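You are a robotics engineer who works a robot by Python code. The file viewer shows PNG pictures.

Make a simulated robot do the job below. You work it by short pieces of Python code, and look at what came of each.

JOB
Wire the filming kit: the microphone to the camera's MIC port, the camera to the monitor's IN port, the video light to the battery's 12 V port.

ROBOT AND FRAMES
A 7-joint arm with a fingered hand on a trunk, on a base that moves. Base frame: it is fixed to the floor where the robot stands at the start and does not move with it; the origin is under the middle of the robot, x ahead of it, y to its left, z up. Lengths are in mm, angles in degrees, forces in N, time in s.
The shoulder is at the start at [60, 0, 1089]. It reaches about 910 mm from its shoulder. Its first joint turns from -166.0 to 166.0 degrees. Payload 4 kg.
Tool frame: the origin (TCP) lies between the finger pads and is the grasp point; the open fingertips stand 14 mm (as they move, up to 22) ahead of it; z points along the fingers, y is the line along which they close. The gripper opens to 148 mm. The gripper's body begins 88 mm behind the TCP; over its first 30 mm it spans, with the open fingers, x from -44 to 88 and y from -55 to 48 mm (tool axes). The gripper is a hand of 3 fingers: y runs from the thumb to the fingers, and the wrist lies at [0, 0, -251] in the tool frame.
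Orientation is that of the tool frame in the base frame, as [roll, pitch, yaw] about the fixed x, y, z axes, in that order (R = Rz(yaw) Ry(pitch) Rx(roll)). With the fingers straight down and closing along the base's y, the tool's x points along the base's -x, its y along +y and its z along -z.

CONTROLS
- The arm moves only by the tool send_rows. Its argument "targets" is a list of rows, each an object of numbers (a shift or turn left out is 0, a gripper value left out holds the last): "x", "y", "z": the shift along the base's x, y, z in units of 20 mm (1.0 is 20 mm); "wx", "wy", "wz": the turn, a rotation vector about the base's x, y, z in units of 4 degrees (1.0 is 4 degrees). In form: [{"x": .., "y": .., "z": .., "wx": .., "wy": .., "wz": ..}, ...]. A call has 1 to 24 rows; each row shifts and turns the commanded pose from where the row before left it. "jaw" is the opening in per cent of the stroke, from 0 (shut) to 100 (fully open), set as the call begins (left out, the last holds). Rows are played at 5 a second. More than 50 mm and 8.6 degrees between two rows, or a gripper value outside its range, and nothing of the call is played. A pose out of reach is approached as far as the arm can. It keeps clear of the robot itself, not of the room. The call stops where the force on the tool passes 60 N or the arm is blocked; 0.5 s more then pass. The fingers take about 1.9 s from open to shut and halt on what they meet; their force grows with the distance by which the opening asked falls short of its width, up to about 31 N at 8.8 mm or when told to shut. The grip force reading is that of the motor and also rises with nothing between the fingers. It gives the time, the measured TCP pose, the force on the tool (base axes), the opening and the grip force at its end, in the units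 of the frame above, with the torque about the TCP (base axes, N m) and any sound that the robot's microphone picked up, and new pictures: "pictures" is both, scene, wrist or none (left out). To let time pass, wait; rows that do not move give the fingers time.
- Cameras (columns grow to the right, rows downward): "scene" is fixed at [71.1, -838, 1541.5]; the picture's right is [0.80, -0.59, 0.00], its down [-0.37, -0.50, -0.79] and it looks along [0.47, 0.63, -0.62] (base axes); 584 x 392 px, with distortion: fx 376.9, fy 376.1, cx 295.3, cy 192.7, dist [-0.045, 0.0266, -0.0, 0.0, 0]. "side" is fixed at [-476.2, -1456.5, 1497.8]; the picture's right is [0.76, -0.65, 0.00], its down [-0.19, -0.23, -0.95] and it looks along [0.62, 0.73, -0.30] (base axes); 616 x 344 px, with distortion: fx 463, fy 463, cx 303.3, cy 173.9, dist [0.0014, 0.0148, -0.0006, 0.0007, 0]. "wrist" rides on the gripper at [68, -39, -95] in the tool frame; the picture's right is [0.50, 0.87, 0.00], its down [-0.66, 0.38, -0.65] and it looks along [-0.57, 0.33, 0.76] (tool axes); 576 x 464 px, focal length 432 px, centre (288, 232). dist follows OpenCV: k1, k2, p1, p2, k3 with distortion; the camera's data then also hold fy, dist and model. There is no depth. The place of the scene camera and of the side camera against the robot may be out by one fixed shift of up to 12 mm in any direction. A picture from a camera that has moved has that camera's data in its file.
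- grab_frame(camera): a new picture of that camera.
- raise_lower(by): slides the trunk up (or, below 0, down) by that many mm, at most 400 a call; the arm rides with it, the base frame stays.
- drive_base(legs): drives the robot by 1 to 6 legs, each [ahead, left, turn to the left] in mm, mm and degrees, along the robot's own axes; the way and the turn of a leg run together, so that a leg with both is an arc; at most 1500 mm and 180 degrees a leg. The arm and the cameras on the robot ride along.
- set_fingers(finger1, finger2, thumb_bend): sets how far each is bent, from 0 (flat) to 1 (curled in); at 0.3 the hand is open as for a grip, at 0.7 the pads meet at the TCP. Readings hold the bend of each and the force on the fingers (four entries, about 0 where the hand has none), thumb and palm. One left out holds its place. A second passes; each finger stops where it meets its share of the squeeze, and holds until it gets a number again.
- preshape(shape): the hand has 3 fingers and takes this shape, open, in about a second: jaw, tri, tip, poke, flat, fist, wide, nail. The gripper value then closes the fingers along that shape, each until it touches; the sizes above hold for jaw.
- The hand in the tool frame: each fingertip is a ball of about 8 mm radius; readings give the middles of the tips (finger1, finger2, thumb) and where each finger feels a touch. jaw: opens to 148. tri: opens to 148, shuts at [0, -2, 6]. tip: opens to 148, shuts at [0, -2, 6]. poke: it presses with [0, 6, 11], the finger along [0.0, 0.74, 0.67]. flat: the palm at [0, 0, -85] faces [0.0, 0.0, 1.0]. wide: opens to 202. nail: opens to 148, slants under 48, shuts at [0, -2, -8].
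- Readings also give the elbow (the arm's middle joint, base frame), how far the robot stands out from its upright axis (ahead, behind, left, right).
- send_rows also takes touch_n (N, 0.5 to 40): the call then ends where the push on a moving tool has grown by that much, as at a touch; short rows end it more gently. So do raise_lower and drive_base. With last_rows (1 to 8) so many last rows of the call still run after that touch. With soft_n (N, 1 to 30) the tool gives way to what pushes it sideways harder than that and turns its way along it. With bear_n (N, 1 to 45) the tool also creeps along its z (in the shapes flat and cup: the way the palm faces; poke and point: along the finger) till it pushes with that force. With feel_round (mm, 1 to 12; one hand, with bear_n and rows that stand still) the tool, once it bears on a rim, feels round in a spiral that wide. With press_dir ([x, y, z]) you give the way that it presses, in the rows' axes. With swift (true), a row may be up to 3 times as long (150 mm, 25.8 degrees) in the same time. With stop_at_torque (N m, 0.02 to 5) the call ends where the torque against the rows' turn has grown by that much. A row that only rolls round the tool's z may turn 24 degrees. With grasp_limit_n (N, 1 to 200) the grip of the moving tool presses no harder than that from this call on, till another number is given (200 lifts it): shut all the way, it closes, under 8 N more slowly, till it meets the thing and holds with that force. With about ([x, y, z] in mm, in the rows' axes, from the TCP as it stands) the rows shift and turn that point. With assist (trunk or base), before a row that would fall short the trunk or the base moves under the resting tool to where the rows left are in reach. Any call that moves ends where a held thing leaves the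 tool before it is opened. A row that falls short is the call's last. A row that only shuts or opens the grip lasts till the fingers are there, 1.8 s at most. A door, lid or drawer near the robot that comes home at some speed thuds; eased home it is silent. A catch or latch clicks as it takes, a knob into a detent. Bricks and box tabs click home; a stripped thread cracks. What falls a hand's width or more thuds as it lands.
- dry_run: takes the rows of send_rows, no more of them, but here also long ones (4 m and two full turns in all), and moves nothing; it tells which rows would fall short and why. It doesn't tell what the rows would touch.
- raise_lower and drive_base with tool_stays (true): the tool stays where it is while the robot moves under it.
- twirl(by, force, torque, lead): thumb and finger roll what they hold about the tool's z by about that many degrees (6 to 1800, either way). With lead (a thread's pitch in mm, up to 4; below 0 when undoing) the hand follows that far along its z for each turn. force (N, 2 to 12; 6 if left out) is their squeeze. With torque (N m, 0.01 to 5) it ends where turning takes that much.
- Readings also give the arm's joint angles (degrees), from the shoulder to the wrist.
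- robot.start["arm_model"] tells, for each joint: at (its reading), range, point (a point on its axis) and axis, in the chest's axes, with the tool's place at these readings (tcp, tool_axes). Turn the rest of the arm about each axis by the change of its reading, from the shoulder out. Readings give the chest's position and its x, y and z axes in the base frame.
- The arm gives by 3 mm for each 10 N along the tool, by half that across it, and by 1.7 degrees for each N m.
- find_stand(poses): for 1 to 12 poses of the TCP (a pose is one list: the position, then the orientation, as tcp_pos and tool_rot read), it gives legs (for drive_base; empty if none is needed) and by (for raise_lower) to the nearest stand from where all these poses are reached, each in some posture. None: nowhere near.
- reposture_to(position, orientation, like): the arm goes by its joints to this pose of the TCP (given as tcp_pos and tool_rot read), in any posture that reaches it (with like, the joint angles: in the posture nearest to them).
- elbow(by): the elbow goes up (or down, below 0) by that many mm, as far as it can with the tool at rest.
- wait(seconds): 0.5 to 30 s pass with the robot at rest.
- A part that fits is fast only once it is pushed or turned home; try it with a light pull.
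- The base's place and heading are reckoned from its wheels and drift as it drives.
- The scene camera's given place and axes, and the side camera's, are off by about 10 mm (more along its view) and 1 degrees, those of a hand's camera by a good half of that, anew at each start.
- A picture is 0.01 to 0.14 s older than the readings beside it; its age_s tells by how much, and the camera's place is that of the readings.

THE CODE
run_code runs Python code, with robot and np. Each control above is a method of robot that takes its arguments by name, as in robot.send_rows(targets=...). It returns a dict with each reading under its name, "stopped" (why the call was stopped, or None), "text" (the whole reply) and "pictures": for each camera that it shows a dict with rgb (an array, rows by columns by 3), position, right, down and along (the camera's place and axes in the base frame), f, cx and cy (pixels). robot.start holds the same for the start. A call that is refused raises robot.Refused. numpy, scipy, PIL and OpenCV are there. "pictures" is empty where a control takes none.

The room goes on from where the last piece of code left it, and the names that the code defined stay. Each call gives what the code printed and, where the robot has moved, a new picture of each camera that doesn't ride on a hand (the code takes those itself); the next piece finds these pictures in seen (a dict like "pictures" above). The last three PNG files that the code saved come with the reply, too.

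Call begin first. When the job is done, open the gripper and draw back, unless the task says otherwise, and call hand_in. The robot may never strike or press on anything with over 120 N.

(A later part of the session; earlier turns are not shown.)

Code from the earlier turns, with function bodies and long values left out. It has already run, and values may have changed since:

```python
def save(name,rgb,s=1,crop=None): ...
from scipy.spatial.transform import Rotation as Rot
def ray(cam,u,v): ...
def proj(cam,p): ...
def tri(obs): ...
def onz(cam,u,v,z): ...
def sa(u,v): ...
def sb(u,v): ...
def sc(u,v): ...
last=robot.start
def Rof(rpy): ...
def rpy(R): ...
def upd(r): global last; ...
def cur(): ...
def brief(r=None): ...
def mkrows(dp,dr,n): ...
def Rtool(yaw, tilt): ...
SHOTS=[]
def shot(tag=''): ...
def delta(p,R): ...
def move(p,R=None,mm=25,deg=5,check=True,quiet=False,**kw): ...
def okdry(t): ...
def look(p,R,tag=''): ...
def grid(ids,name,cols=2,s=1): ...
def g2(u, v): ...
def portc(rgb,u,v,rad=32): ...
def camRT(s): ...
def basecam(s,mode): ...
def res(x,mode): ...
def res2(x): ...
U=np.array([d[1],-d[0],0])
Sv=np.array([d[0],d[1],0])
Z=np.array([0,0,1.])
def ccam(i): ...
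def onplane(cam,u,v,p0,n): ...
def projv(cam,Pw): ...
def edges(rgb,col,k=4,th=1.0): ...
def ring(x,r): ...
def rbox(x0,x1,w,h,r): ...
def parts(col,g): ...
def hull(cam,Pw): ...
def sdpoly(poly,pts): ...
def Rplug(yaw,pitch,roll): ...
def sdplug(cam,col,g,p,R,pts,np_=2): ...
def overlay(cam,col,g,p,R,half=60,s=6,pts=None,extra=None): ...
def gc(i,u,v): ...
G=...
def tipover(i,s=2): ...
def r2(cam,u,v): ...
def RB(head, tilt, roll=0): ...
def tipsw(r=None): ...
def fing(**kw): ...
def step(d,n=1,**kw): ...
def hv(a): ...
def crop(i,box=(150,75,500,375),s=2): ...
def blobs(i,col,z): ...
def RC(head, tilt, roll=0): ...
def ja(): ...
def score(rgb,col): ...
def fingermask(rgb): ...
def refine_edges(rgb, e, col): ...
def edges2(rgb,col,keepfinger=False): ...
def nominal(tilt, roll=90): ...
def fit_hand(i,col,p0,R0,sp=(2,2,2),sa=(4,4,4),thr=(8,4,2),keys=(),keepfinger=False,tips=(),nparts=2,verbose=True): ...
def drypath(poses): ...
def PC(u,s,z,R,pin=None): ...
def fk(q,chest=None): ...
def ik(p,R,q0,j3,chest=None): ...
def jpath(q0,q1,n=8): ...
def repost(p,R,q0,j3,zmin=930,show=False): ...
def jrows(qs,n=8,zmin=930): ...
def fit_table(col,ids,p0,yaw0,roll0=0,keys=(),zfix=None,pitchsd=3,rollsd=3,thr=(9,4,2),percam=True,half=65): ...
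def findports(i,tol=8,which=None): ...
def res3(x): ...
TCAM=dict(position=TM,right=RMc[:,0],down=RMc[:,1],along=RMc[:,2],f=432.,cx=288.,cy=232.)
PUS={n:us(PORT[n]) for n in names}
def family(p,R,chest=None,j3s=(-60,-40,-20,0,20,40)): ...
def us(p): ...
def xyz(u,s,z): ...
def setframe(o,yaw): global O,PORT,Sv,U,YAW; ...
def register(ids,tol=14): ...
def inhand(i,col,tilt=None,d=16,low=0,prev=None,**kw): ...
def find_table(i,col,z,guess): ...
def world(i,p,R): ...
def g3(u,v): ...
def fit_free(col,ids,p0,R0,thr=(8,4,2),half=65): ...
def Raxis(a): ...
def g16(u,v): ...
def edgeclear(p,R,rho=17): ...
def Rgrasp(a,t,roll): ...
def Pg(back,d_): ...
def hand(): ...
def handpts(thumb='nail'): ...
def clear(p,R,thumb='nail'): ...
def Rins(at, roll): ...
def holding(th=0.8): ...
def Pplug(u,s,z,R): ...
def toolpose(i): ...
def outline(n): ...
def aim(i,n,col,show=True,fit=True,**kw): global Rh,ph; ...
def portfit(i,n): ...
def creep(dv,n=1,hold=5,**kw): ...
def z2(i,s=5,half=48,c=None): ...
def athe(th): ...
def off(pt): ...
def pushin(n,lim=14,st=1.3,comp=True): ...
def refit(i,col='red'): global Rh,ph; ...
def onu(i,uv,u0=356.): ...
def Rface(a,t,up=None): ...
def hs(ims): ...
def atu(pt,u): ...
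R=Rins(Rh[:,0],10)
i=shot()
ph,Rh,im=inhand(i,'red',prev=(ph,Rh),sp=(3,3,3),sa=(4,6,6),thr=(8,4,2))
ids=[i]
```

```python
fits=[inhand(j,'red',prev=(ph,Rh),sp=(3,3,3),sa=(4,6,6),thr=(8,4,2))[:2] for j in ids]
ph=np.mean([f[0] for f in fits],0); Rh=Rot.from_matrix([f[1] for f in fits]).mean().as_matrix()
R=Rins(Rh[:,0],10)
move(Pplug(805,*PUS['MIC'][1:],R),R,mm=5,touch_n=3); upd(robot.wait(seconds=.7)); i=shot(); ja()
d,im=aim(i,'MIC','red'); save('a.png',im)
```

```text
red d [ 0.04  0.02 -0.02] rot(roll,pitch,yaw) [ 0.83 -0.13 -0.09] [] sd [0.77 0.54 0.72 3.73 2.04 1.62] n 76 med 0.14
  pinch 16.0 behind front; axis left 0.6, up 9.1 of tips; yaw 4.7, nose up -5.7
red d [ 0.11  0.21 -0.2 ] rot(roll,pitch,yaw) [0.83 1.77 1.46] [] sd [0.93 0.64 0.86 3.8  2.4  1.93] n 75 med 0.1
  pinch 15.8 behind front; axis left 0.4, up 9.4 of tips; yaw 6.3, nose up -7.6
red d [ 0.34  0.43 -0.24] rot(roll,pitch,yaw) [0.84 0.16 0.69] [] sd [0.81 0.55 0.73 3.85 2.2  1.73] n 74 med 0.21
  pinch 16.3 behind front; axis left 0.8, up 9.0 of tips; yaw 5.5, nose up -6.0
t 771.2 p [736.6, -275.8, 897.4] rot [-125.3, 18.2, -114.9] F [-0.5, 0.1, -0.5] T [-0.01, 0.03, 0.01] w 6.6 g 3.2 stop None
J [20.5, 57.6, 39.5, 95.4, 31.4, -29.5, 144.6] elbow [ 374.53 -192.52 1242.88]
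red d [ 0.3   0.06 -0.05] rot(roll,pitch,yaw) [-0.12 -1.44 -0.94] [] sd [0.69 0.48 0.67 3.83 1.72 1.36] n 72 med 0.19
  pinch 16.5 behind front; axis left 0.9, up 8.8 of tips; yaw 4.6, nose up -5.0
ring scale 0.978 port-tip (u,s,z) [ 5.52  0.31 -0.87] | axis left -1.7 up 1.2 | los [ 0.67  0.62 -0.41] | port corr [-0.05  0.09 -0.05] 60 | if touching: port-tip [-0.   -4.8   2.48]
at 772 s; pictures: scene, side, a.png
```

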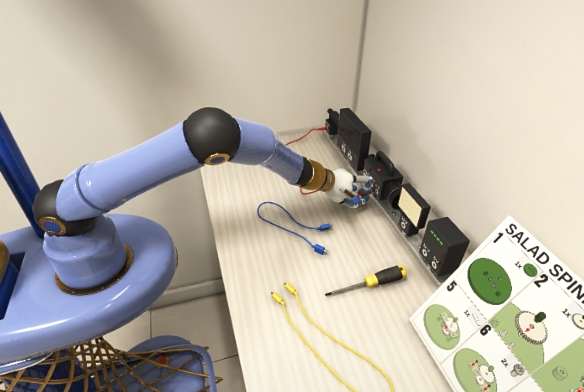

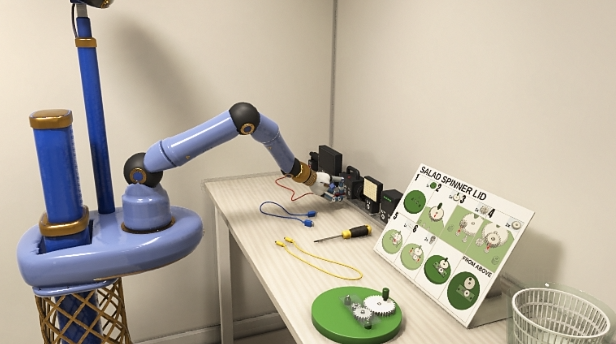

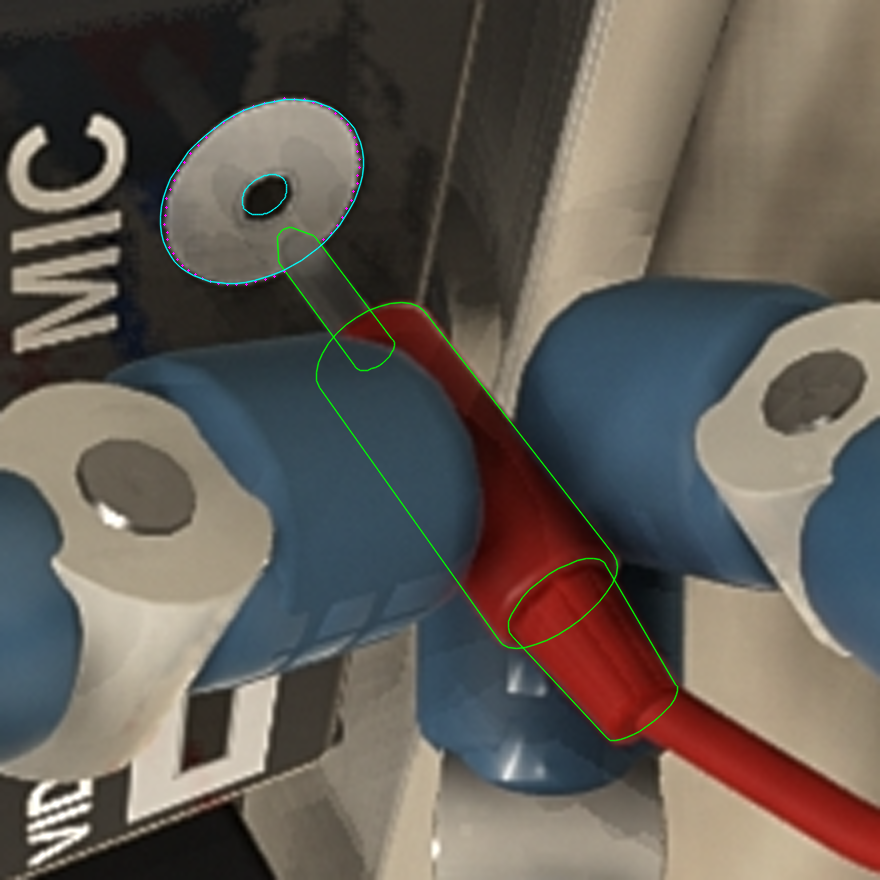

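```python
creep(4*U+0.3*Sv-0.7*Z,2,4); i=shot(); d,im=aim(i,'MIC','red'); ims=[im]
creep(1.4*U+0.7*d[1]*Sv+0.7*d[2]*Z,1,4)
for k in range(3):
    r=creep(1.2*U,1,4)
    if np.array(r['mean force'])@U<-1.2: break
i=shot(); d,im=aim(i,'MIC','red'); ims.append(im); save('a.png',hs(ims))
```

```text
F(u,s,z) [ 0.07 -0.25 -0.12] ff [2.1, 1.8, 0.0, 0.0, 2.7, 0.0]  
red d [ 0.31  0.15 -0.22] rot(roll,pitch,yaw) [-0.55 -1.13 -0.95] [] sd [0.59 0.42 0.58 3.79 1.74 1.36] n 73 med 0.17
  pinch 17.0 behind front; axis left 1.4, up 8.2 of tips; yaw 3.6, nose up -3.9
ring scale 0.970 port-tip (u,s,z) [ 0.31 -0.58  0.32] | axis left -3.0 up 2.0 | los [ 0.67  0.62 -0.41] | port corr [ 0.52 -0.61 -0.3 ] 59 | if touching: port-tip [ 0.   -0.87  0.51]
F(u,s,z) [-0.07  0.15 -0.25] ff [2.1, 1.7, 0.1, 0.0, 2.6, 0.0]  
F(u,s,z) [-0.09 -0.11  0.02] ff [2.1, 1.7, 0.0, 0.0, 2.7, 0.0]  
F(u,s,z) [-0.08 -0.13 -0.08] ff [2.1, 1.7, 0.1, 0.0, 2.7, 0.0]  
F(u,s,z) [-1.15 -0.2  -0.16] ff [2.3, 1.7, 0.0, 0.1, 2.5, 0.0]  
red d [-0.25 -0.14 -0.46] rot(roll,pitch,yaw) [-0.28  1.01 -0.61] [] sd [0.57 0.45 0.6  3.73 1.66 1.31] n 73 med 0.15
  pinch 16.9 behind front; axis left 0.4, up 8.3 of tips; yaw 3.0, nose up -4.9
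ring scale 0.964 port-tip (u,s,z) [-3.66 -0.17  0.37] | axis left -3.3 up 0.8 | los [ 0.67  0.62 -0.41] | port corr [ 0.33 -0.17 -0.06] 48 | if touching: port-tip [-0.    3.2  -1.88]
at 778 s; pictures: scene, side, a.png
```

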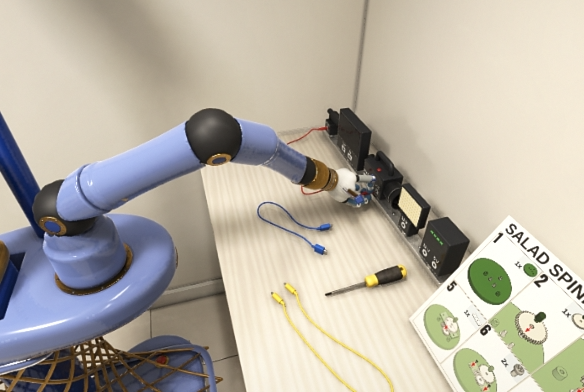

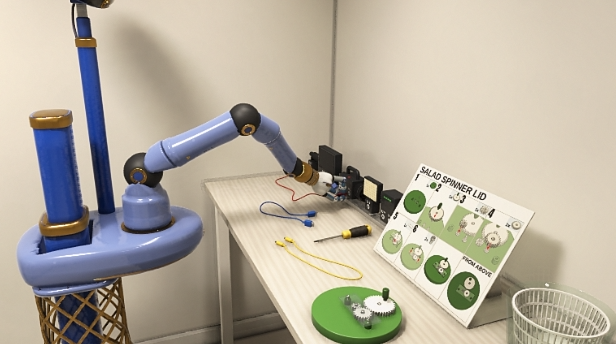

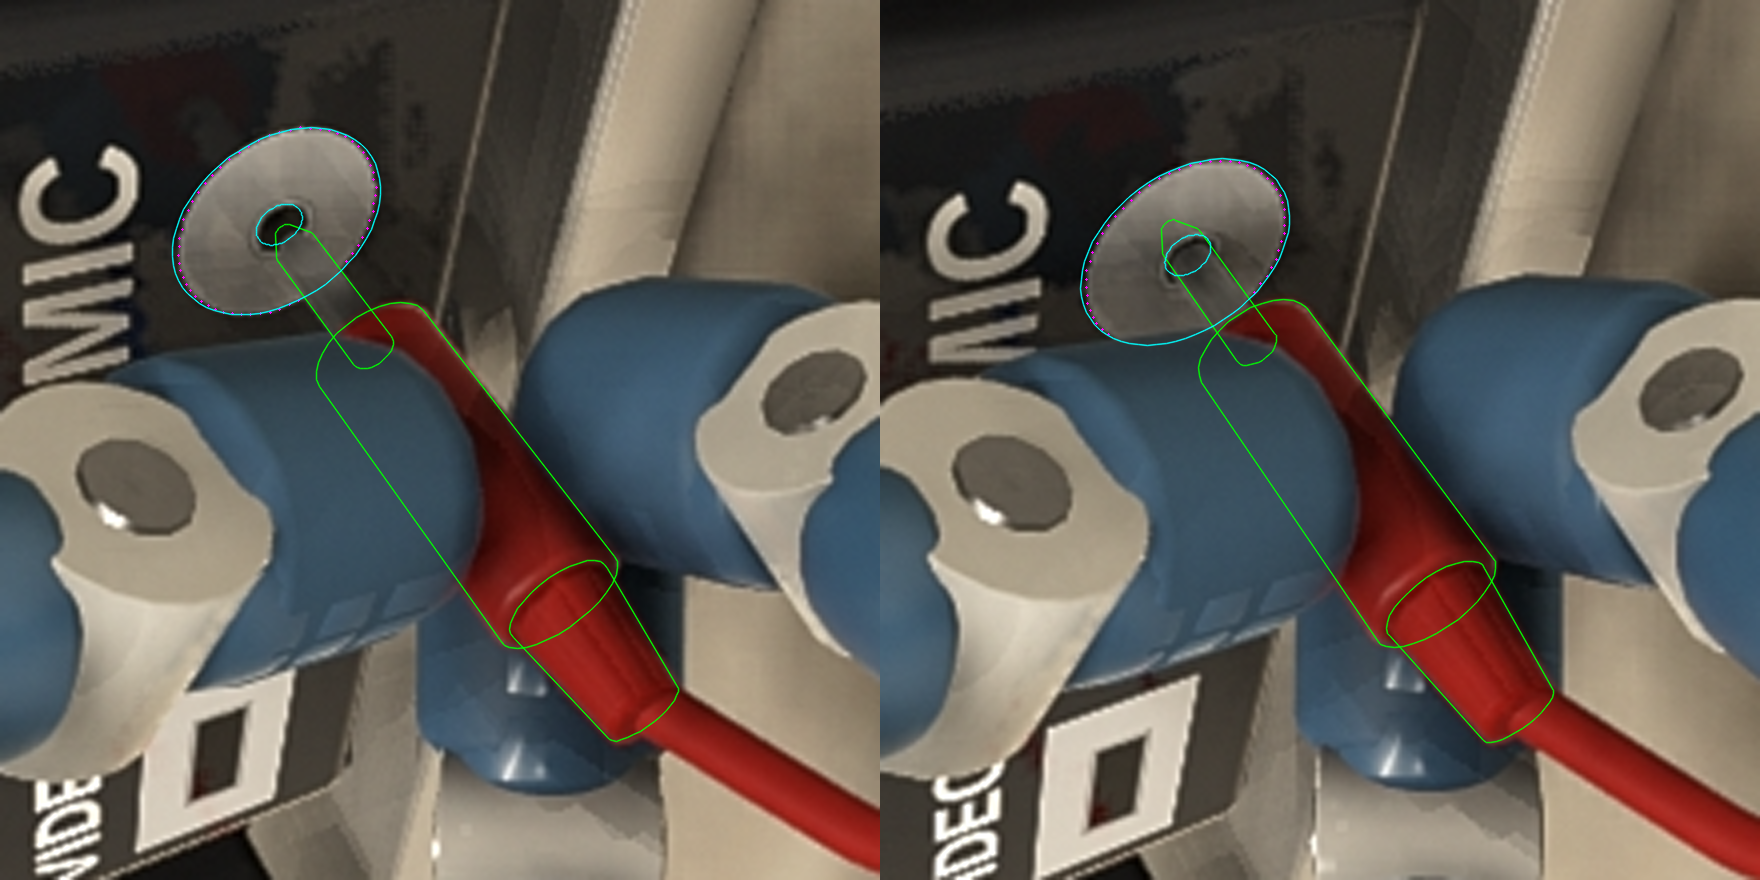

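```python
creep(0.4*U,1,2)
fing(finger1=0.71,finger2=0.71); creep(np.zeros(3),1,4); hand()
i=shot(); d,im=aim(i,'MIC','red'); save('a.png',im,1)
```

```text
F(u,s,z) [-0.61 -0.14 -0.07] ff [2.2, 1.7, 0.0, 0.0, 2.7, 0.0]  
bend [0.71, 0.71, 0.59] tips [[5.5, 3.4, 3.3], [-6.6, 1.9, 4.2], [-0.5, -14.0, -5.7]] ff [2.6, 3.5, 0.0, 0.0, 5.3, 0.0] g 5.9 F [-0.3, -0.6, -0.1] None
F(u,s,z) [-1.01  0.12 -0.05] ff [2.5, 3.6, 0.0, 0.0, 5.2, 0.0]  
tips [[5.3, 3.3, 5.1], [-6.6, 1.9, 4.2], [-0.5, -14.0, -5.7]] ff [2.5, 3.6, 0.0, 0.0, 5.2, 0.0] touch [[2.1, -0.8, 1.1], [-2.7, -3.1, 1.6], [-0.3, -9.4, -3.2]]
red d [0.12 0.05 0.74] rot(roll,pitch,yaw) [-0.3   0.83 -1.14] [] sd [0.61 0.49 0.64 3.73 1.69 1.38] n 67 med 0.21
  pinch 16.4 behind front; axis left 0.4, up 7.3 of tips; yaw 1.8, nose up -5.7
ring scale 0.965 port-tip (u,s,z) [-3.63  0.17 -0.13] | axis left -4.1 up -0.3 | los [ 0.67  0.62 -0.41] | port corr [ 0.34 -0.19 -0.05] 48 | if touching: port-tip [ 0.    3.5  -2.33]
at 780 s; pictures: scene, side, a.png
```

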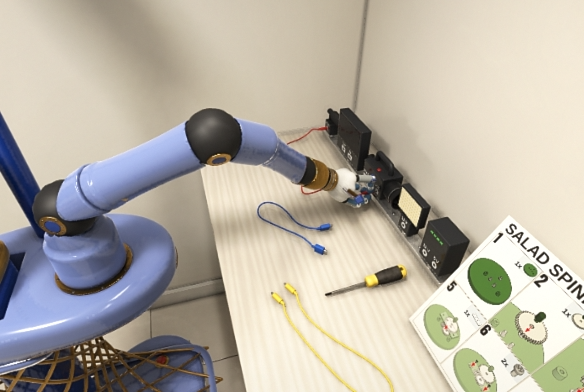

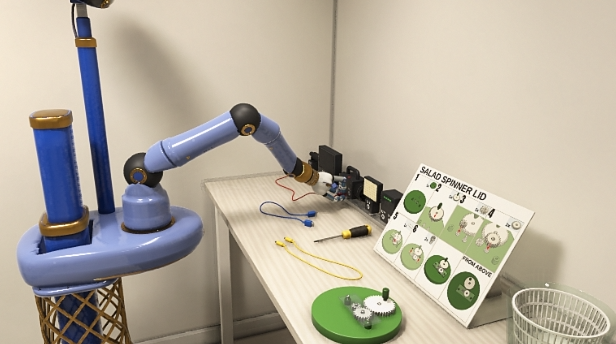

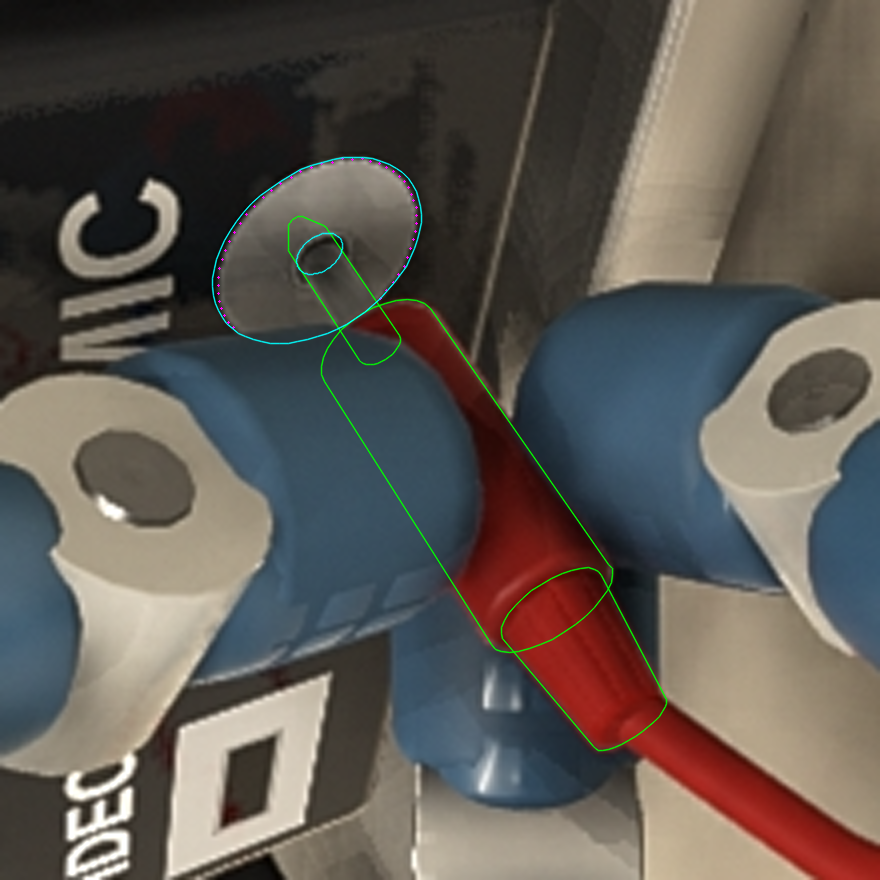

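```python
creep(-1.6*Sv,1,3)
fing(finger1=0.718,finger2=0.718); creep(np.zeros(3),1,4); hand()
i=shot(); d,im=aim(i,'MIC','red')
r=pushin(4,lim=5.5); hand()
i=shot(); d,im=aim(i,'MIC','red'); save('a.png',im,1)
```

```text
F(u,s,z) [-1.34  0.13 -0.64] ff [2.7, 3.7, 0.0, 0.0, 5.1, 0.1]  
bend [0.71, 0.7, 0.59] tips [[4.0, 4.2, 5.3], [-6.5, 4.4, 4.2], [-0.5, -14.0, -5.7]] ff [0.9, 1.9, 0.0, 0.1, 2.8, 0.0] g 2.8 F [-0.4, 0.0, -0.1] None
F(u,s,z) [-1.08  0.08 -0.25] ff [2.3, 3.5, 0.1, 0.1, 3.8, 0.0]  
tips [[6.7, 2.8, 5.4], [-6.4, 1.9, 5.2], [-0.5, -14.0, -5.7]] ff [2.3, 3.5, 0.1, 0.1, 3.8, 0.0] touch [[2.4, -0.3, 3.3], [-2.6, -2.0, 2.9], [0.3, -9.2, -2.6]]
red d [ 0.62  1.29 -1.1 ] rot(roll,pitch,yaw) [-0.75 -0.08  3.63] [] sd [0.67 0.57 0.69 3.78 1.62 1.31] n 67 med 0.2
  pinch 16.5 behind front; axis left 1.4, up 6.3 of tips; yaw 5.5, nose up -5.7
ring scale 0.955 port-tip (u,s,z) [-4.66 -0.53  0.36] | axis left -0.6 up 0.8 | los [ 0.67  0.62 -0.41] | port corr [ 0.84 -0.26  0.46] 43 | if touching: port-tip [ 0.    3.83 -2.48]
F(u,s,z) [-2.37  0.07 -0.27] ff [2.5, 3.6, 0.1, 0.0, 3.8, 0.0]  
F(u,s,z) [-1.87  0.51 -0.01] ff [3.4, 3.8, 0.0, 0.0, 4.6, 0.1]  
F(u,s,z) [-1.6   0.09 -0.16] ff [1.3, 1.3, 0.1, 0.0, 1.9, 0.0]  
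F(u,s,z) [-1.87  0.13 -0.13] ff [2.8, 0.1, 0.1, 0.0, 1.7, 0.0]  
tips [[6.4, 4.4, 5.0], [-2.8, 7.7, 5.2], [0.0, -12.0, -7.3]] ff [2.8, 0.1, 0.1, 0.0, 1.7, 0.0] touch [[1.7, 3.4, 3.5], None, [0.2, -6.9, -3.0]]
red d [-3.74  0.29 -0.83] rot(roll,pitch,yaw) [-0.32 -1.21  0.91] [] sd [0.55 0.45 0.59 3.8  1.74 1.36] n 55 med 0.23
  pinch 15.4 behind front; axis left 2.8, up 8.2 of tips; yaw 6.4, nose up -4.5
ring scale 0.960 port-tip (u,s,z) [-5.76 -0.37  0.54] | axis left -0.2 up 2.2 | los [ 0.65  0.64 -0.41] | port corr [ 1.54 -1.3  -0.11] 36 | if touching: port-tip [ 0.    5.28 -3.13]
at 789 s; pictures: scene, side, a.png
```

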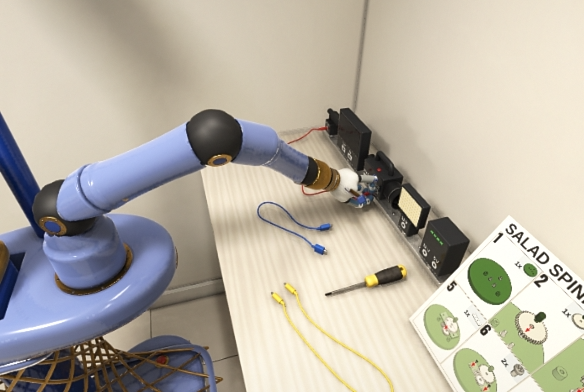

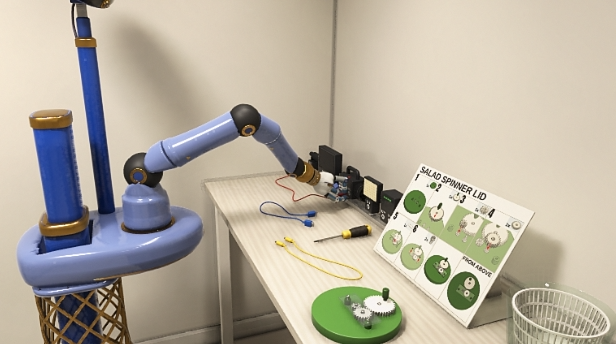

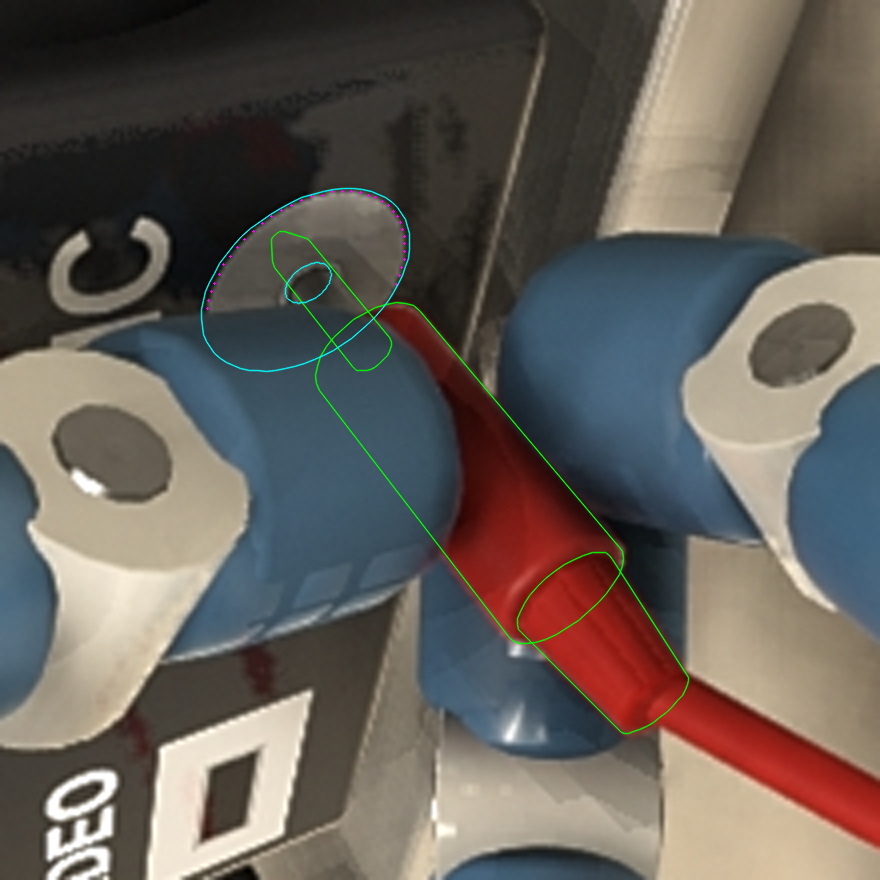

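```python
creep(-0.8*U,1,2)
fing(finger1=0.7,finger2=0.7); creep(np.zeros(3),1,3); hand()
fing(finger1=0.709,finger2=0.709); creep(np.zeros(3),1,4); hand()
i=shot(); d,im=aim(i,'MIC','red')
r=pushin(2,lim=5.5); hand()
i=shot(); d,im=aim(i,'MIC','red'); save('a.png',im,1)
```

```text
F(u,s,z) [-2.79  1.06 -1.  ] ff [2.6, 1.7, 0.1, 0.0, 2.8, 0.1] stopped in row 2: the held thing left the tool; the commanded pose is now the measured one 
bend [0.7, 0.7, 0.59] tips [[5.8, 2.5, 6.6], [-5.6, 4.5, 4.6], [0.4, -12.5, -5.7]] ff [2.2, 2.5, 0.1, 0.0, 2.9, 0.0] g 3.8 F [-0.8, 0.5, 0.2] None
F(u,s,z) [-0.61 -0.26 -0.45] ff [2.2, 2.5, 0.0, 0.1, 2.9, 0.0]  
tips [[5.8, 2.5, 6.6], [-5.6, 4.5, 4.6], [0.4, -12.5, -5.7]] ff [2.2, 2.5, 0.0, 0.1, 2.9, 0.0] touch [[2.3, 0.2, 4.2], [-1.7, 0.7, 4.0], [1.6, -7.7, -3.6]]
bend [0.69, 0.71, 0.6] tips [[7.8, 3.4, 6.9], [-3.7, 8.3, 3.9], [0.4, -12.5, -5.7]] ff [0.1, 0.1, 0.0, 0.0, 1.0, 0.0] g 0.2 F [-0.6, 0.5, -1.2] None
F(u,s,z) [-0.58  0.28 -0.27] ff [0.8, 0.0, 0.0, 0.0, 0.8, 0.0]  
tips [[7.5, 4.2, 6.2], [-5.5, 6.0, 7.7], [0.4, -12.5, -5.7]] ff [0.8, 0.0, 0.0, 0.0, 0.8, 0.0] touch [[3.0, 2.0, 3.4], None, [0.8, -6.9, -2.3]]
red d [-1.02 -0.24  0.31] rot(roll,pitch,yaw) [ 0.03 -0.49  2.69] [] sd [0.61 0.51 0.71 3.86 1.56 1.17] n 77 med 0.17
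  pinch 12.4 behind front; axis left 1.4, up 8.7 of tips; yaw 9.1, nose up -4.0
ring scale 0.957 port-tip (u,s,z) [-5.06 -0.73  0.12] | axis left 2.3 up 3.4 | los [ 0.65  0.64 -0.41] | port corr [ 1.47 -1.17 -0.05] 30 | if touching: port-tip [ 0.    4.31 -3.12]
F(u,s,z) [-0.96 -0.23 -0.48] ff [1.4, 1.0, 0.1, 0.1, 0.9, 0.0]  
F(u,s,z) [-1.05 -0.04 -0.52] ff [0.0, 3.8, 0.1, 0.2, 3.7, 0.0]  
tips [[8.1, 4.8, 7.4], [-7.6, 3.6, 5.0], [0.4, -12.5, -5.7]] ff [0.0, 3.8, 0.1, 0.2, 3.7, 0.0] touch [None, [-4.0, 0.4, 3.2], [-2.3, -7.0, -3.3]]
red d [-0.  0.  0.] rot(roll,pitch,yaw) [0. 0. 0.] [] sd [2. 2. 2. 4. 3. 3.] n 0 med nan
  pinch 12.3 behind front; axis left 0.7, up 7.5 of tips; yaw 9.1, nose up -4.0
ring scale 0.957 port-tip (u,s,z) [-7.63 -0.88  0.62] | axis left 2.3 up 3.5 | los [ 0.65  0.64 -0.41] | port corr [ 0.53 -0.15  0.11] 29 | if touching: port-tip [-0.    6.72 -4.25]
at 797 s; pictures: scene, side, a.png
```

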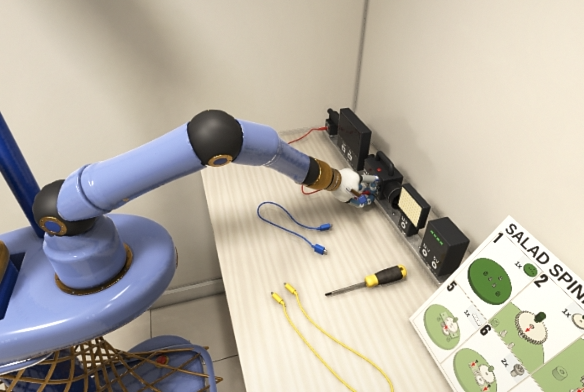

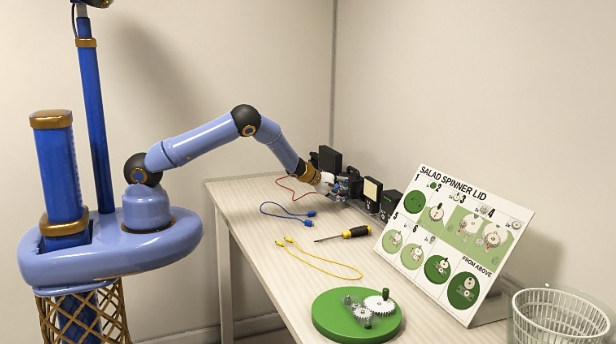

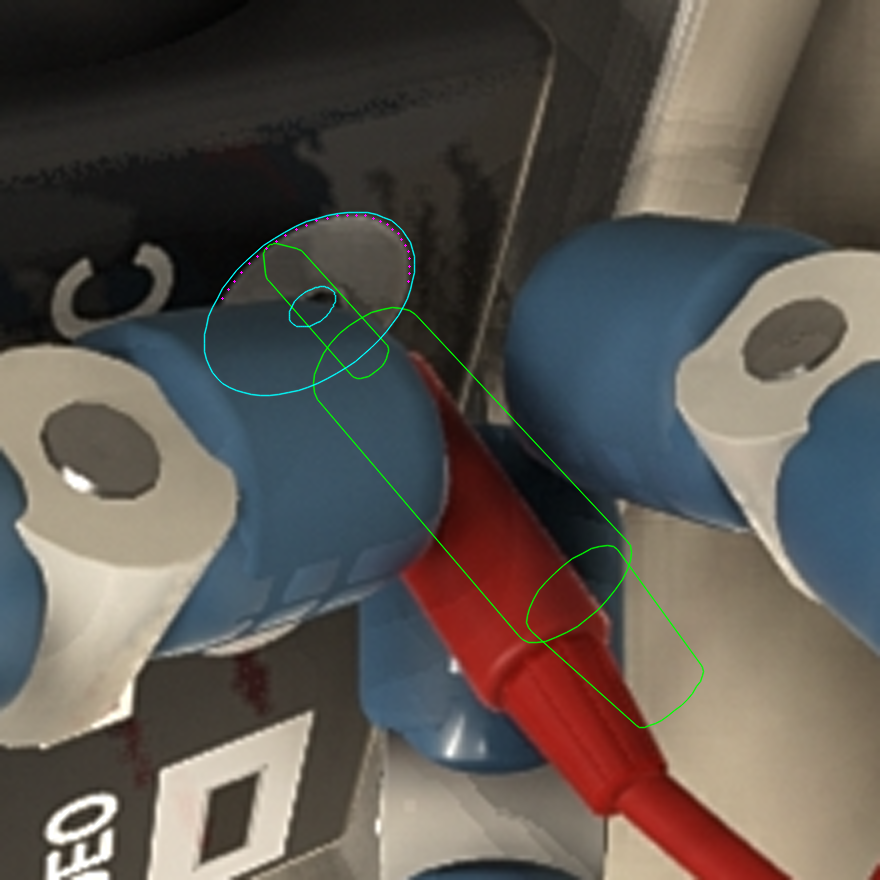

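```python
fing(finger1=0.69,finger2=0.69); creep(np.zeros(3),1,4); hand()
i=shot()
Pf=xyz(816,*PUS['MIC'][1:]); Rw=np.c_[U,Sv,Z]
s=SHOTS[i]; ph,Rh,_=inhand(i,'red',prev=(s['R'].T@(Pf-s['p']),s['R'].T@Rw),sp=(3,2,2),sa=(4,8,8),thr=(20,10,4,2))
d,im=aim(i,'MIC','red'); save('a.png',im,1)
```

```text
bend [0.69, 0.69, 0.6] tips [[8.1, 4.2, 5.9], [-8.0, 3.7, 5.6], [0.4, -12.5, -5.7]] ff [0.0, 2.2, 0.1, 0.0, 2.1, 0.1] g 2.3 F [0.1, 0.5, 0.3] None
F(u,s,z) [-0.3  -0.28 -0.47] ff [0.0, 3.1, 0.0, 0.0, 3.4, 0.0]  
tips [[8.1, 4.2, 5.9], [-7.4, 3.8, 5.1], [0.4, -12.5, -5.7]] ff [0.0, 3.1, 0.0, 0.0, 3.4, 0.0] touch [None, [-4.9, 0.0, 1.5], [-1.5, -8.1, -2.9]]
red d [-1.19  0.26 -0.53] rot(roll,pitch,yaw) [-0.45  4.13  4.49] [] sd [0.62 1.18 0.78 3.78 2.42 3.89] n 81 med 0.16
  pinch 7.6 behind front; axis left 2.5, up 9.2 of tips; yaw 9.0, nose up -12.0
red d [-0.04  0.24 -0.15] rot(roll,pitch,yaw) [-0.12  0.48  0.8 ] [] sd [0.55 0.93 0.62 3.75 1.38 2.24] n 80 med 0.15
  pinch 7.4 behind front; axis left 2.6, up 9.1 of tips; yaw 9.6, nose up -12.7
ring scale 0.965 port-tip (u,s,z) [-3.69 -2.61  1.29] | axis left 5.3 up -4.6 | los [ 0.62  0.66 -0.42] | port corr [ 0.46 -0.18  0.08] 22 | if touching: port-tip [-0.    1.33 -1.21]
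at 799 s; pictures: scene, side, a.png
```

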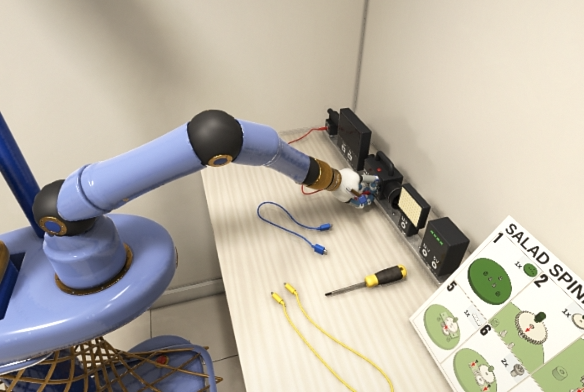

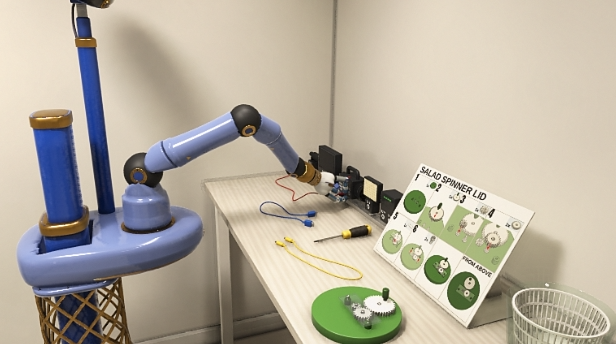

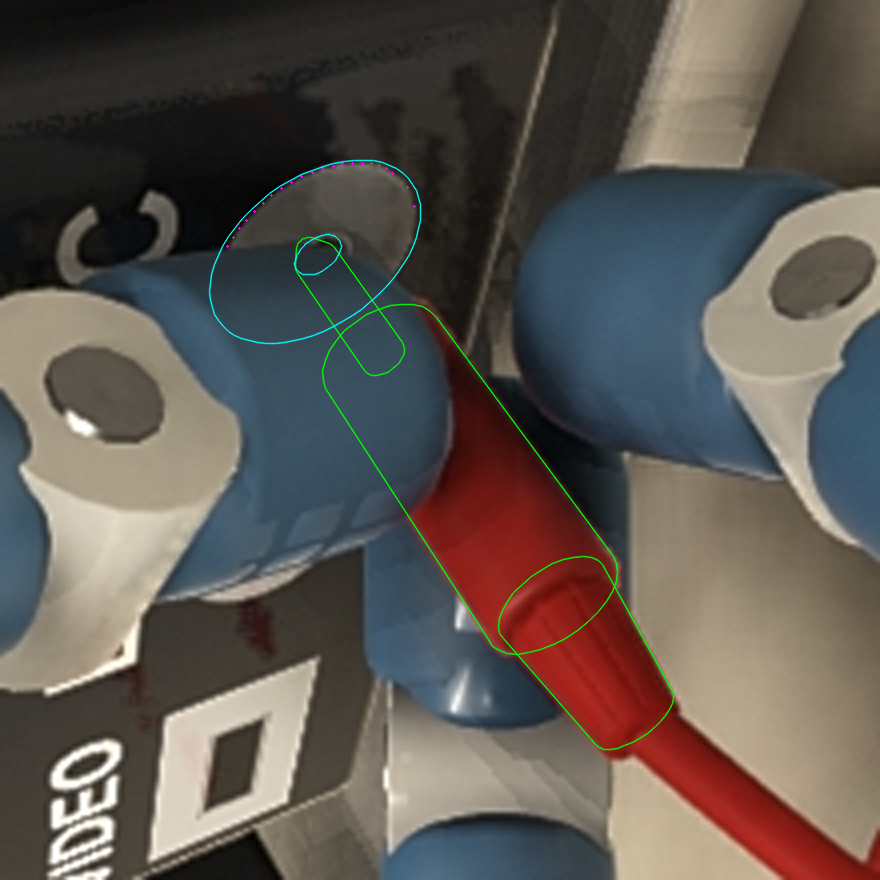

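```python
c,R,dx,_=portfit(i,'MIC'); mid=(np.array(last['touch'][1])+np.array(last['touch'][2]))/2
v=c-mid; print('port from pinch (u,s,z)',np.array([U,Sv,Z])@R@v)
creep(0.8*U+0.8*Sv-0.8*Z,1,4)
for k in range(4):
    r=creep(0.8*U,1,4)
    if np.array(r['mean force'])@U<-1.9: break
hand(); i=shot(); d,im=aim(i,'MIC','red'); save('a.png',im,1)
```

```text
ring scale 0.965 port from pinch (u,s,z) [18.79 -1.4  -1.68]
F(u,s,z) [-0.39 -0.05 -0.28] ff [0.1, 1.5, 0.0, 0.0, 1.4, 0.0]  
F(u,s,z) [-0.87 -0.41 -0.1 ] ff [0.2, 1.6, 0.0, 0.0, 1.5, 0.1]  
F(u,s,z) [-1.2   0.14 -0.09] ff [0.2, 1.6, 0.0, 0.0, 1.4, 0.0]  
F(u,s,z) [-1.56  0.44  0.09] ff [0.2, 1.5, 0.0, 0.0, 1.5, 0.0]  
F(u,s,z) [-1.69  0.59  0.31] ff [0.3, 1.6, 0.0, 0.1, 1.5, 0.0]  
tips [[8.8, 6.4, 7.0], [-8.2, 2.9, 2.3], [0.3, -11.9, -6.7]] ff [0.3, 1.6, 0.0, 0.1, 1.5, 0.0] touch [[4.4, 1.9, 0.6], [-2.7, 0.5, 1.7], [-1.1, -6.8, -1.6]]
red d [-1.   -0.73 -2.77] rot(roll,pitch,yaw) [ 0.38  4.02 -2.18] [] sd [1.31 1.24 0.89 3.95 1.43 2.59] n 21 med 0.31
  pinch 7.0 behind front; axis left 1.2, up 7.2 of tips; yaw 6.2, nose up -15.9
ring scale 0.989 port-tip (u,s,z) [-6.31 -2.39  5.69] | axis left 3.1 up -8.6 | los [ 0.61  0.65 -0.45] | port corr [ 0.52 -0.52 -0.02] 8 | if touching: port-tip [0.   4.36 1.08]
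at 805 s; pictures: scene, side, a.png
```

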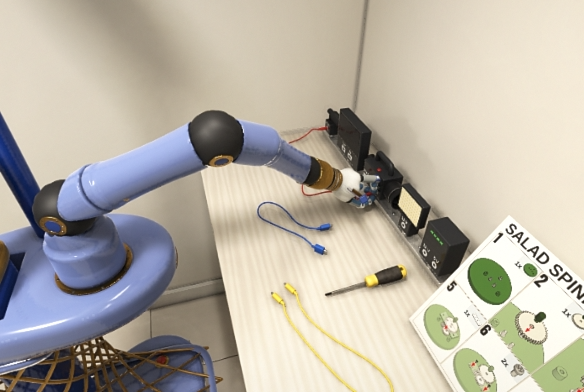

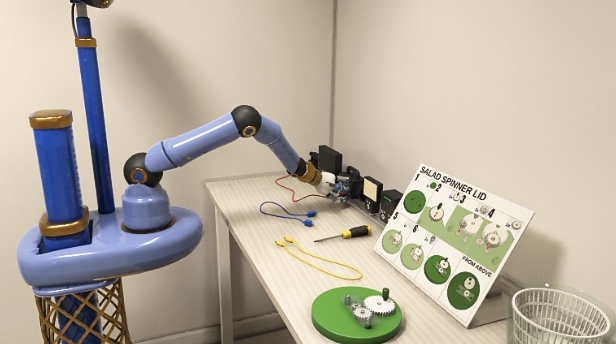

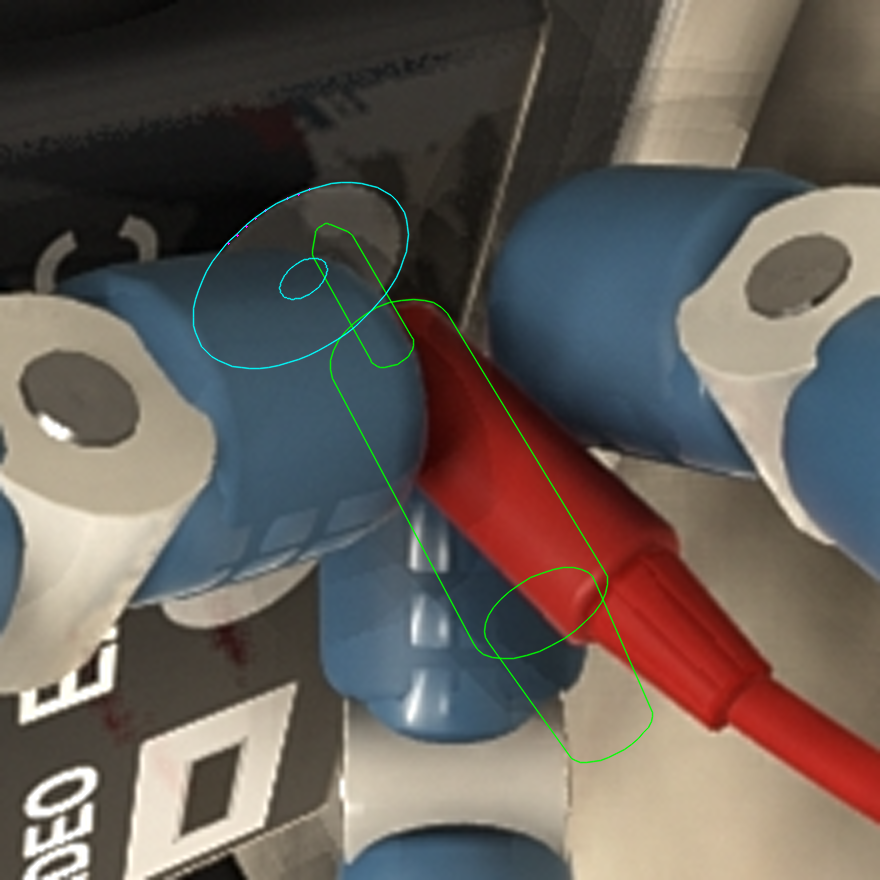

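```python
import io,contextlib
def multifit(i,col,p0,R0,angs=(-12,0,12),backs=(0,),piv=0,**kw):
    best=[]
    E=edges2(SHOTS[i]['cam']['rgb'],col)
    for ay in angs:
        for az in angs:
            for b in backs:
                R1=R0@Rot.from_rotvec([0,ay,az],degrees=True).as_matrix(); p1=p0+R0[:,0]*piv-R1[:,0]*(piv+b)
                with contextlib.redirect_stdout(io.StringIO()):
                    try: p,R,im=fit_hand(i,col,p1,R1,sp=(4,4,4),sa=(4,10,10),thr=(16,8,4,2),**kw)
                    except Exception as e: continue
                n=(np.abs(sdplug(TCAM,col,G[col],p,R,E))<0.7).sum(); best.append((n,p,R,im))
    best.sort(key=lambda t:-t[0]); return best
s=SHOTS[i]; bs=multifit(i,'red',s['R'].T@(xyz(814.5,*PUS['MIC'][1:])-s['p']),s['R'].T@np.c_[U,Sv,Z],piv=11)
for n,p_,R_,im in bs[:4]:
    pw,Rw_=world(i,p_,R_); ax=np.array([U,Sv,Z])@Rw_[:,0]; print(n,us(pw),'tip',us(pw+14*Rw_[:,0]),np.degrees(ax[1:]))
save('a.png',bs[0][3])
```

```text
119 [816.27 -28.24 897.81] tip [830.13 -27.44 899.61] [3.27 7.35]
118 [816.16 -28.3  897.87] tip [830.03 -27.38 899.59] [3.77 7.01]
118 [816.11 -28.33 897.89] tip [829.97 -27.32 899.54] [4.13 6.73]
117 [816.07 -28.35 897.9 ] tip [829.94 -27.28 899.5 ] [4.38 6.54]
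at 805 s; pictures: a.png
```

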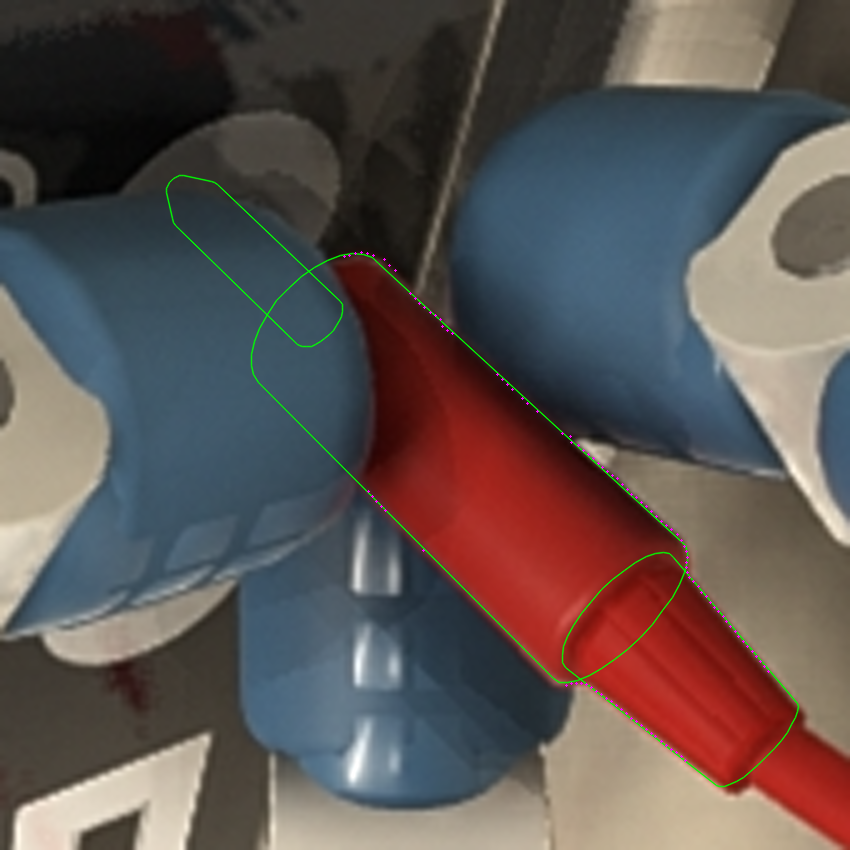

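```python
ph,Rh=bs[0][1:3]
def track(n='MIC',col='red',show=True,sa=(4,8,8)):
    # plug is (nearly) fixed in the world: predict from last world pose
    global ph,Rh,Pf,Rw
    i=shot(); s=SHOTS[i]
    with contextlib.redirect_stdout(io.StringIO()):
        ph,Rh,im=fit_hand(i,col,s['R'].T@(Pf-s['p']),s['R'].T@Rw,sp=(2.5,2,2),sa=sa,thr=(16,8,4,2))
    Pf,Rw=world(i,ph,Rh); ax=np.degrees(np.array([U,Sv,Z])@Rw[:,0]); tp=SHOTS[i]['tips']; b,o=off((tp[0]+tp[1])/2)
    up=np.cross(Rh[:,0],[1.,0,0]); up*=-np.sign(up[1]); up/=np.linalg.norm(up)
    print('tip-port',us(Pf+G[col]['pl']*Rw[:,0])-PUS[n],'left %.1f up %.1f'%tuple(ax[1:]),'| V %.1f behind, axis %.1f above, x %.1f'%(b,-o@up,-o[0]),'ff',last['finger forces'])
    return i,im
Pf,Rw=world(i,ph,Rh)
creep(-0.8*U+1.0*Sv+1.5*Z,1,3)
fing(finger1=0.686,finger2=0.686); creep(np.zeros(3),1,2); i,im=track(); ims=[im]
for k in range(2):
    creep(-Rw[:,0]*4,3,2); i,im=track()
ims.append(im); save('a.png',hs(ims))
```

```text
F(u,s,z) [-0.46 -0.03 -0.14] ff [2.0, 1.1, 0.0, 0.0, 2.4, 0.0]  
bend [0.69, 0.68, 0.6] tips [[8.9, 7.1, 5.5], [-9.9, 5.7, 6.1], [-0.6, -12.4, -5.8]] ff [0.3, 0.1, 0.0, 0.0, 0.0, 0.0] g 0.2 F [-0.1, -0.3, -0.2] None
F(u,s,z) [-0.01 -0.01 -0.19] ff [0.3, 0.0, 0.0, 0.1, 0.0, 0.0]  
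tip-port [ 2.74  0.5  -0.68] left -2.5 up 6.6 | V 6.2 behind, axis 8.1 above, x 0.5 ff [0.3, 0.0, 0.0, 0.1, 0.0, 0.0]
F(u,s,z) [-0.37 -0.09 -0.29] ff [0.3, 0.0, 0.0, 0.0, 0.0, 0.1]  
tip-port [ 1.83 -0.71 -1.32] left -4.7 up 9.1 | V 10.0 behind, axis 7.4 above, x -0.0 ff [0.3, 0.0, 0.0, 0.0, 0.0, 0.1]
F(u,s,z) [-0.36  0.32 -0.08] ff [0.5, 0.3, 0.1, 0.0, 0.3, 0.1]  
tip-port [-6.25  7.38  4.95] left 7.3 up 21.6 | V 10.0 behind, axis 7.0 above, x -0.7 ff [0.5, 0.3, 0.1, 0.0, 0.3, 0.1]
at 811 s; pictures: scene, side, a.png
```

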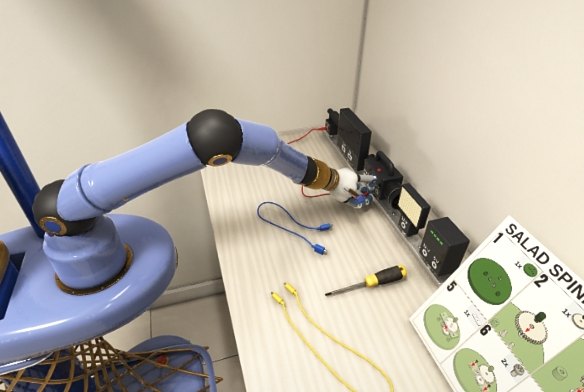

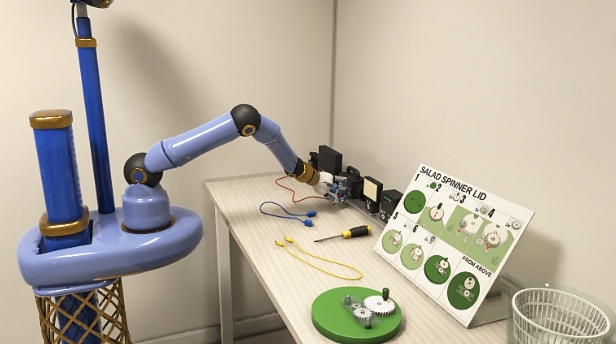

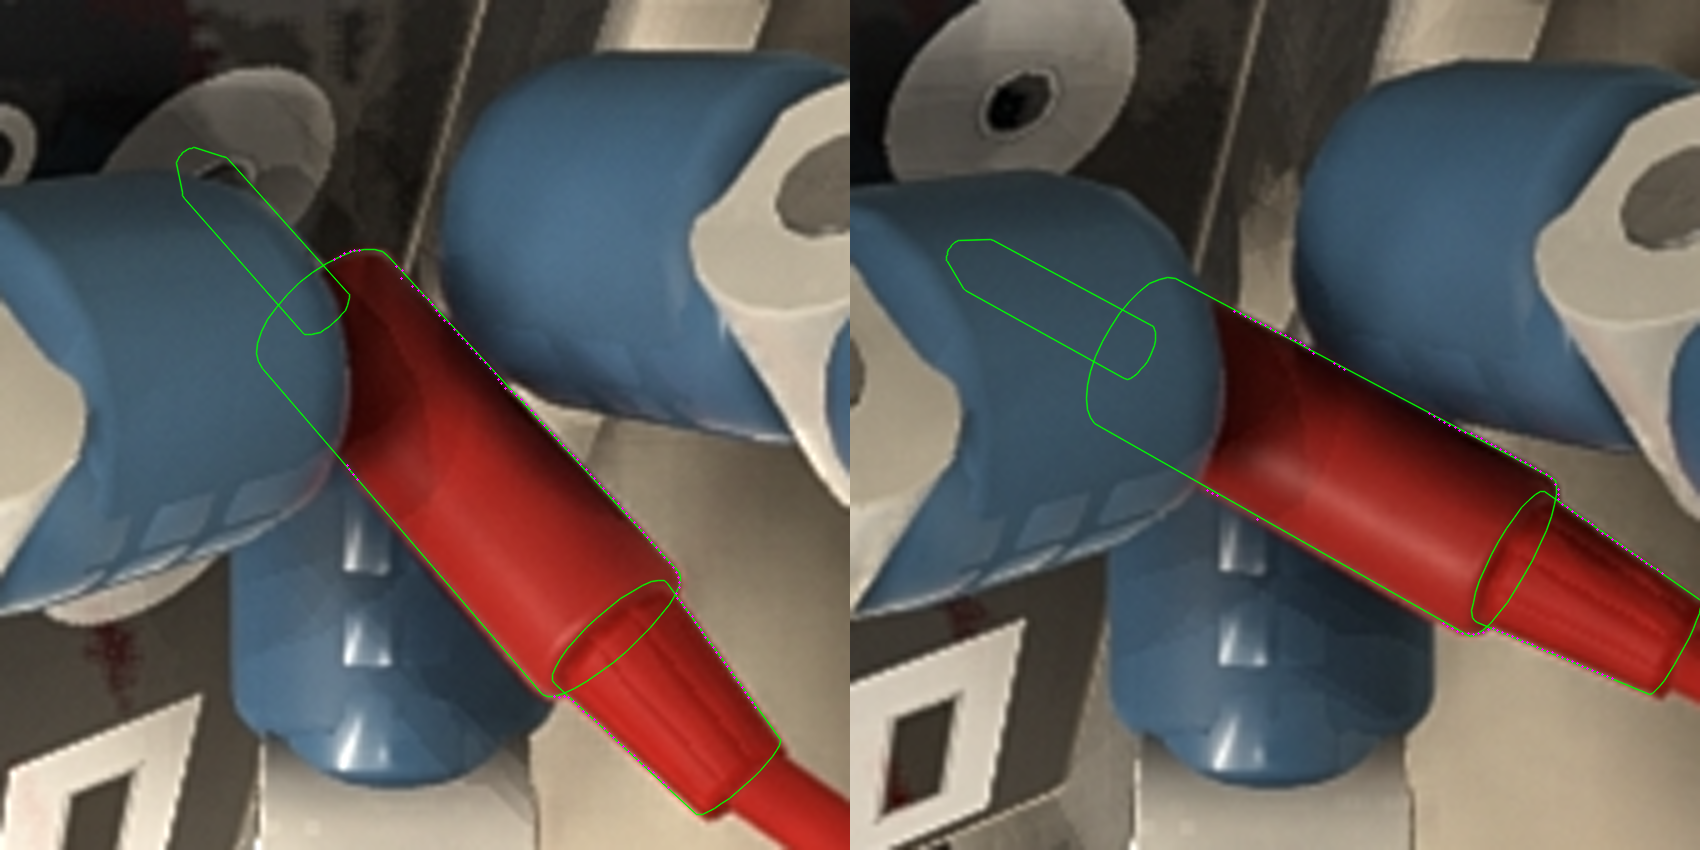

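```python
fing(finger1=0.7,finger2=0.7); upd(robot.wait(seconds=1)); hand(); i=shot()
bs=multifit(i,'red',ph,Rh,angs=(-15,0,15),backs=(0,-4),piv=-10); ph,Rh=bs[0][1:3]; Pf,Rw=world(i,ph,Rh); i,im=track(); save('a.png',im)
```

```text
bend [0.7, 0.69, 0.6] tips [[7.5, 4.8, 6.3], [-9.7, 5.4, 6.1], [0.4, -13.1, -5.9]] ff [0.2, 0.7, 0.1, 0.0, 1.0, 0.0] g 1.4 F [-0.7, 0.0, 0.9] None
tips [[7.8, 4.1, 5.9], [-7.9, 2.8, 6.5], [0.4, -13.1, -5.9]] ff [0.6, 2.0, 0.1, 0.0, 1.9, 0.0] touch [[2.8, 0.8, 1.0], [-3.3, -0.5, 4.6], [-0.6, -7.8, -2.1]]
tip-port [-4.74  5.44  3.51] left 4.7 up 14.8 | V 8.0 behind, axis 7.6 above, x -1.5 ff [0.6, 2.0, 0.1, 0.0, 1.9, 0.0]
at 813 s; pictures: scene, side, a.png
```

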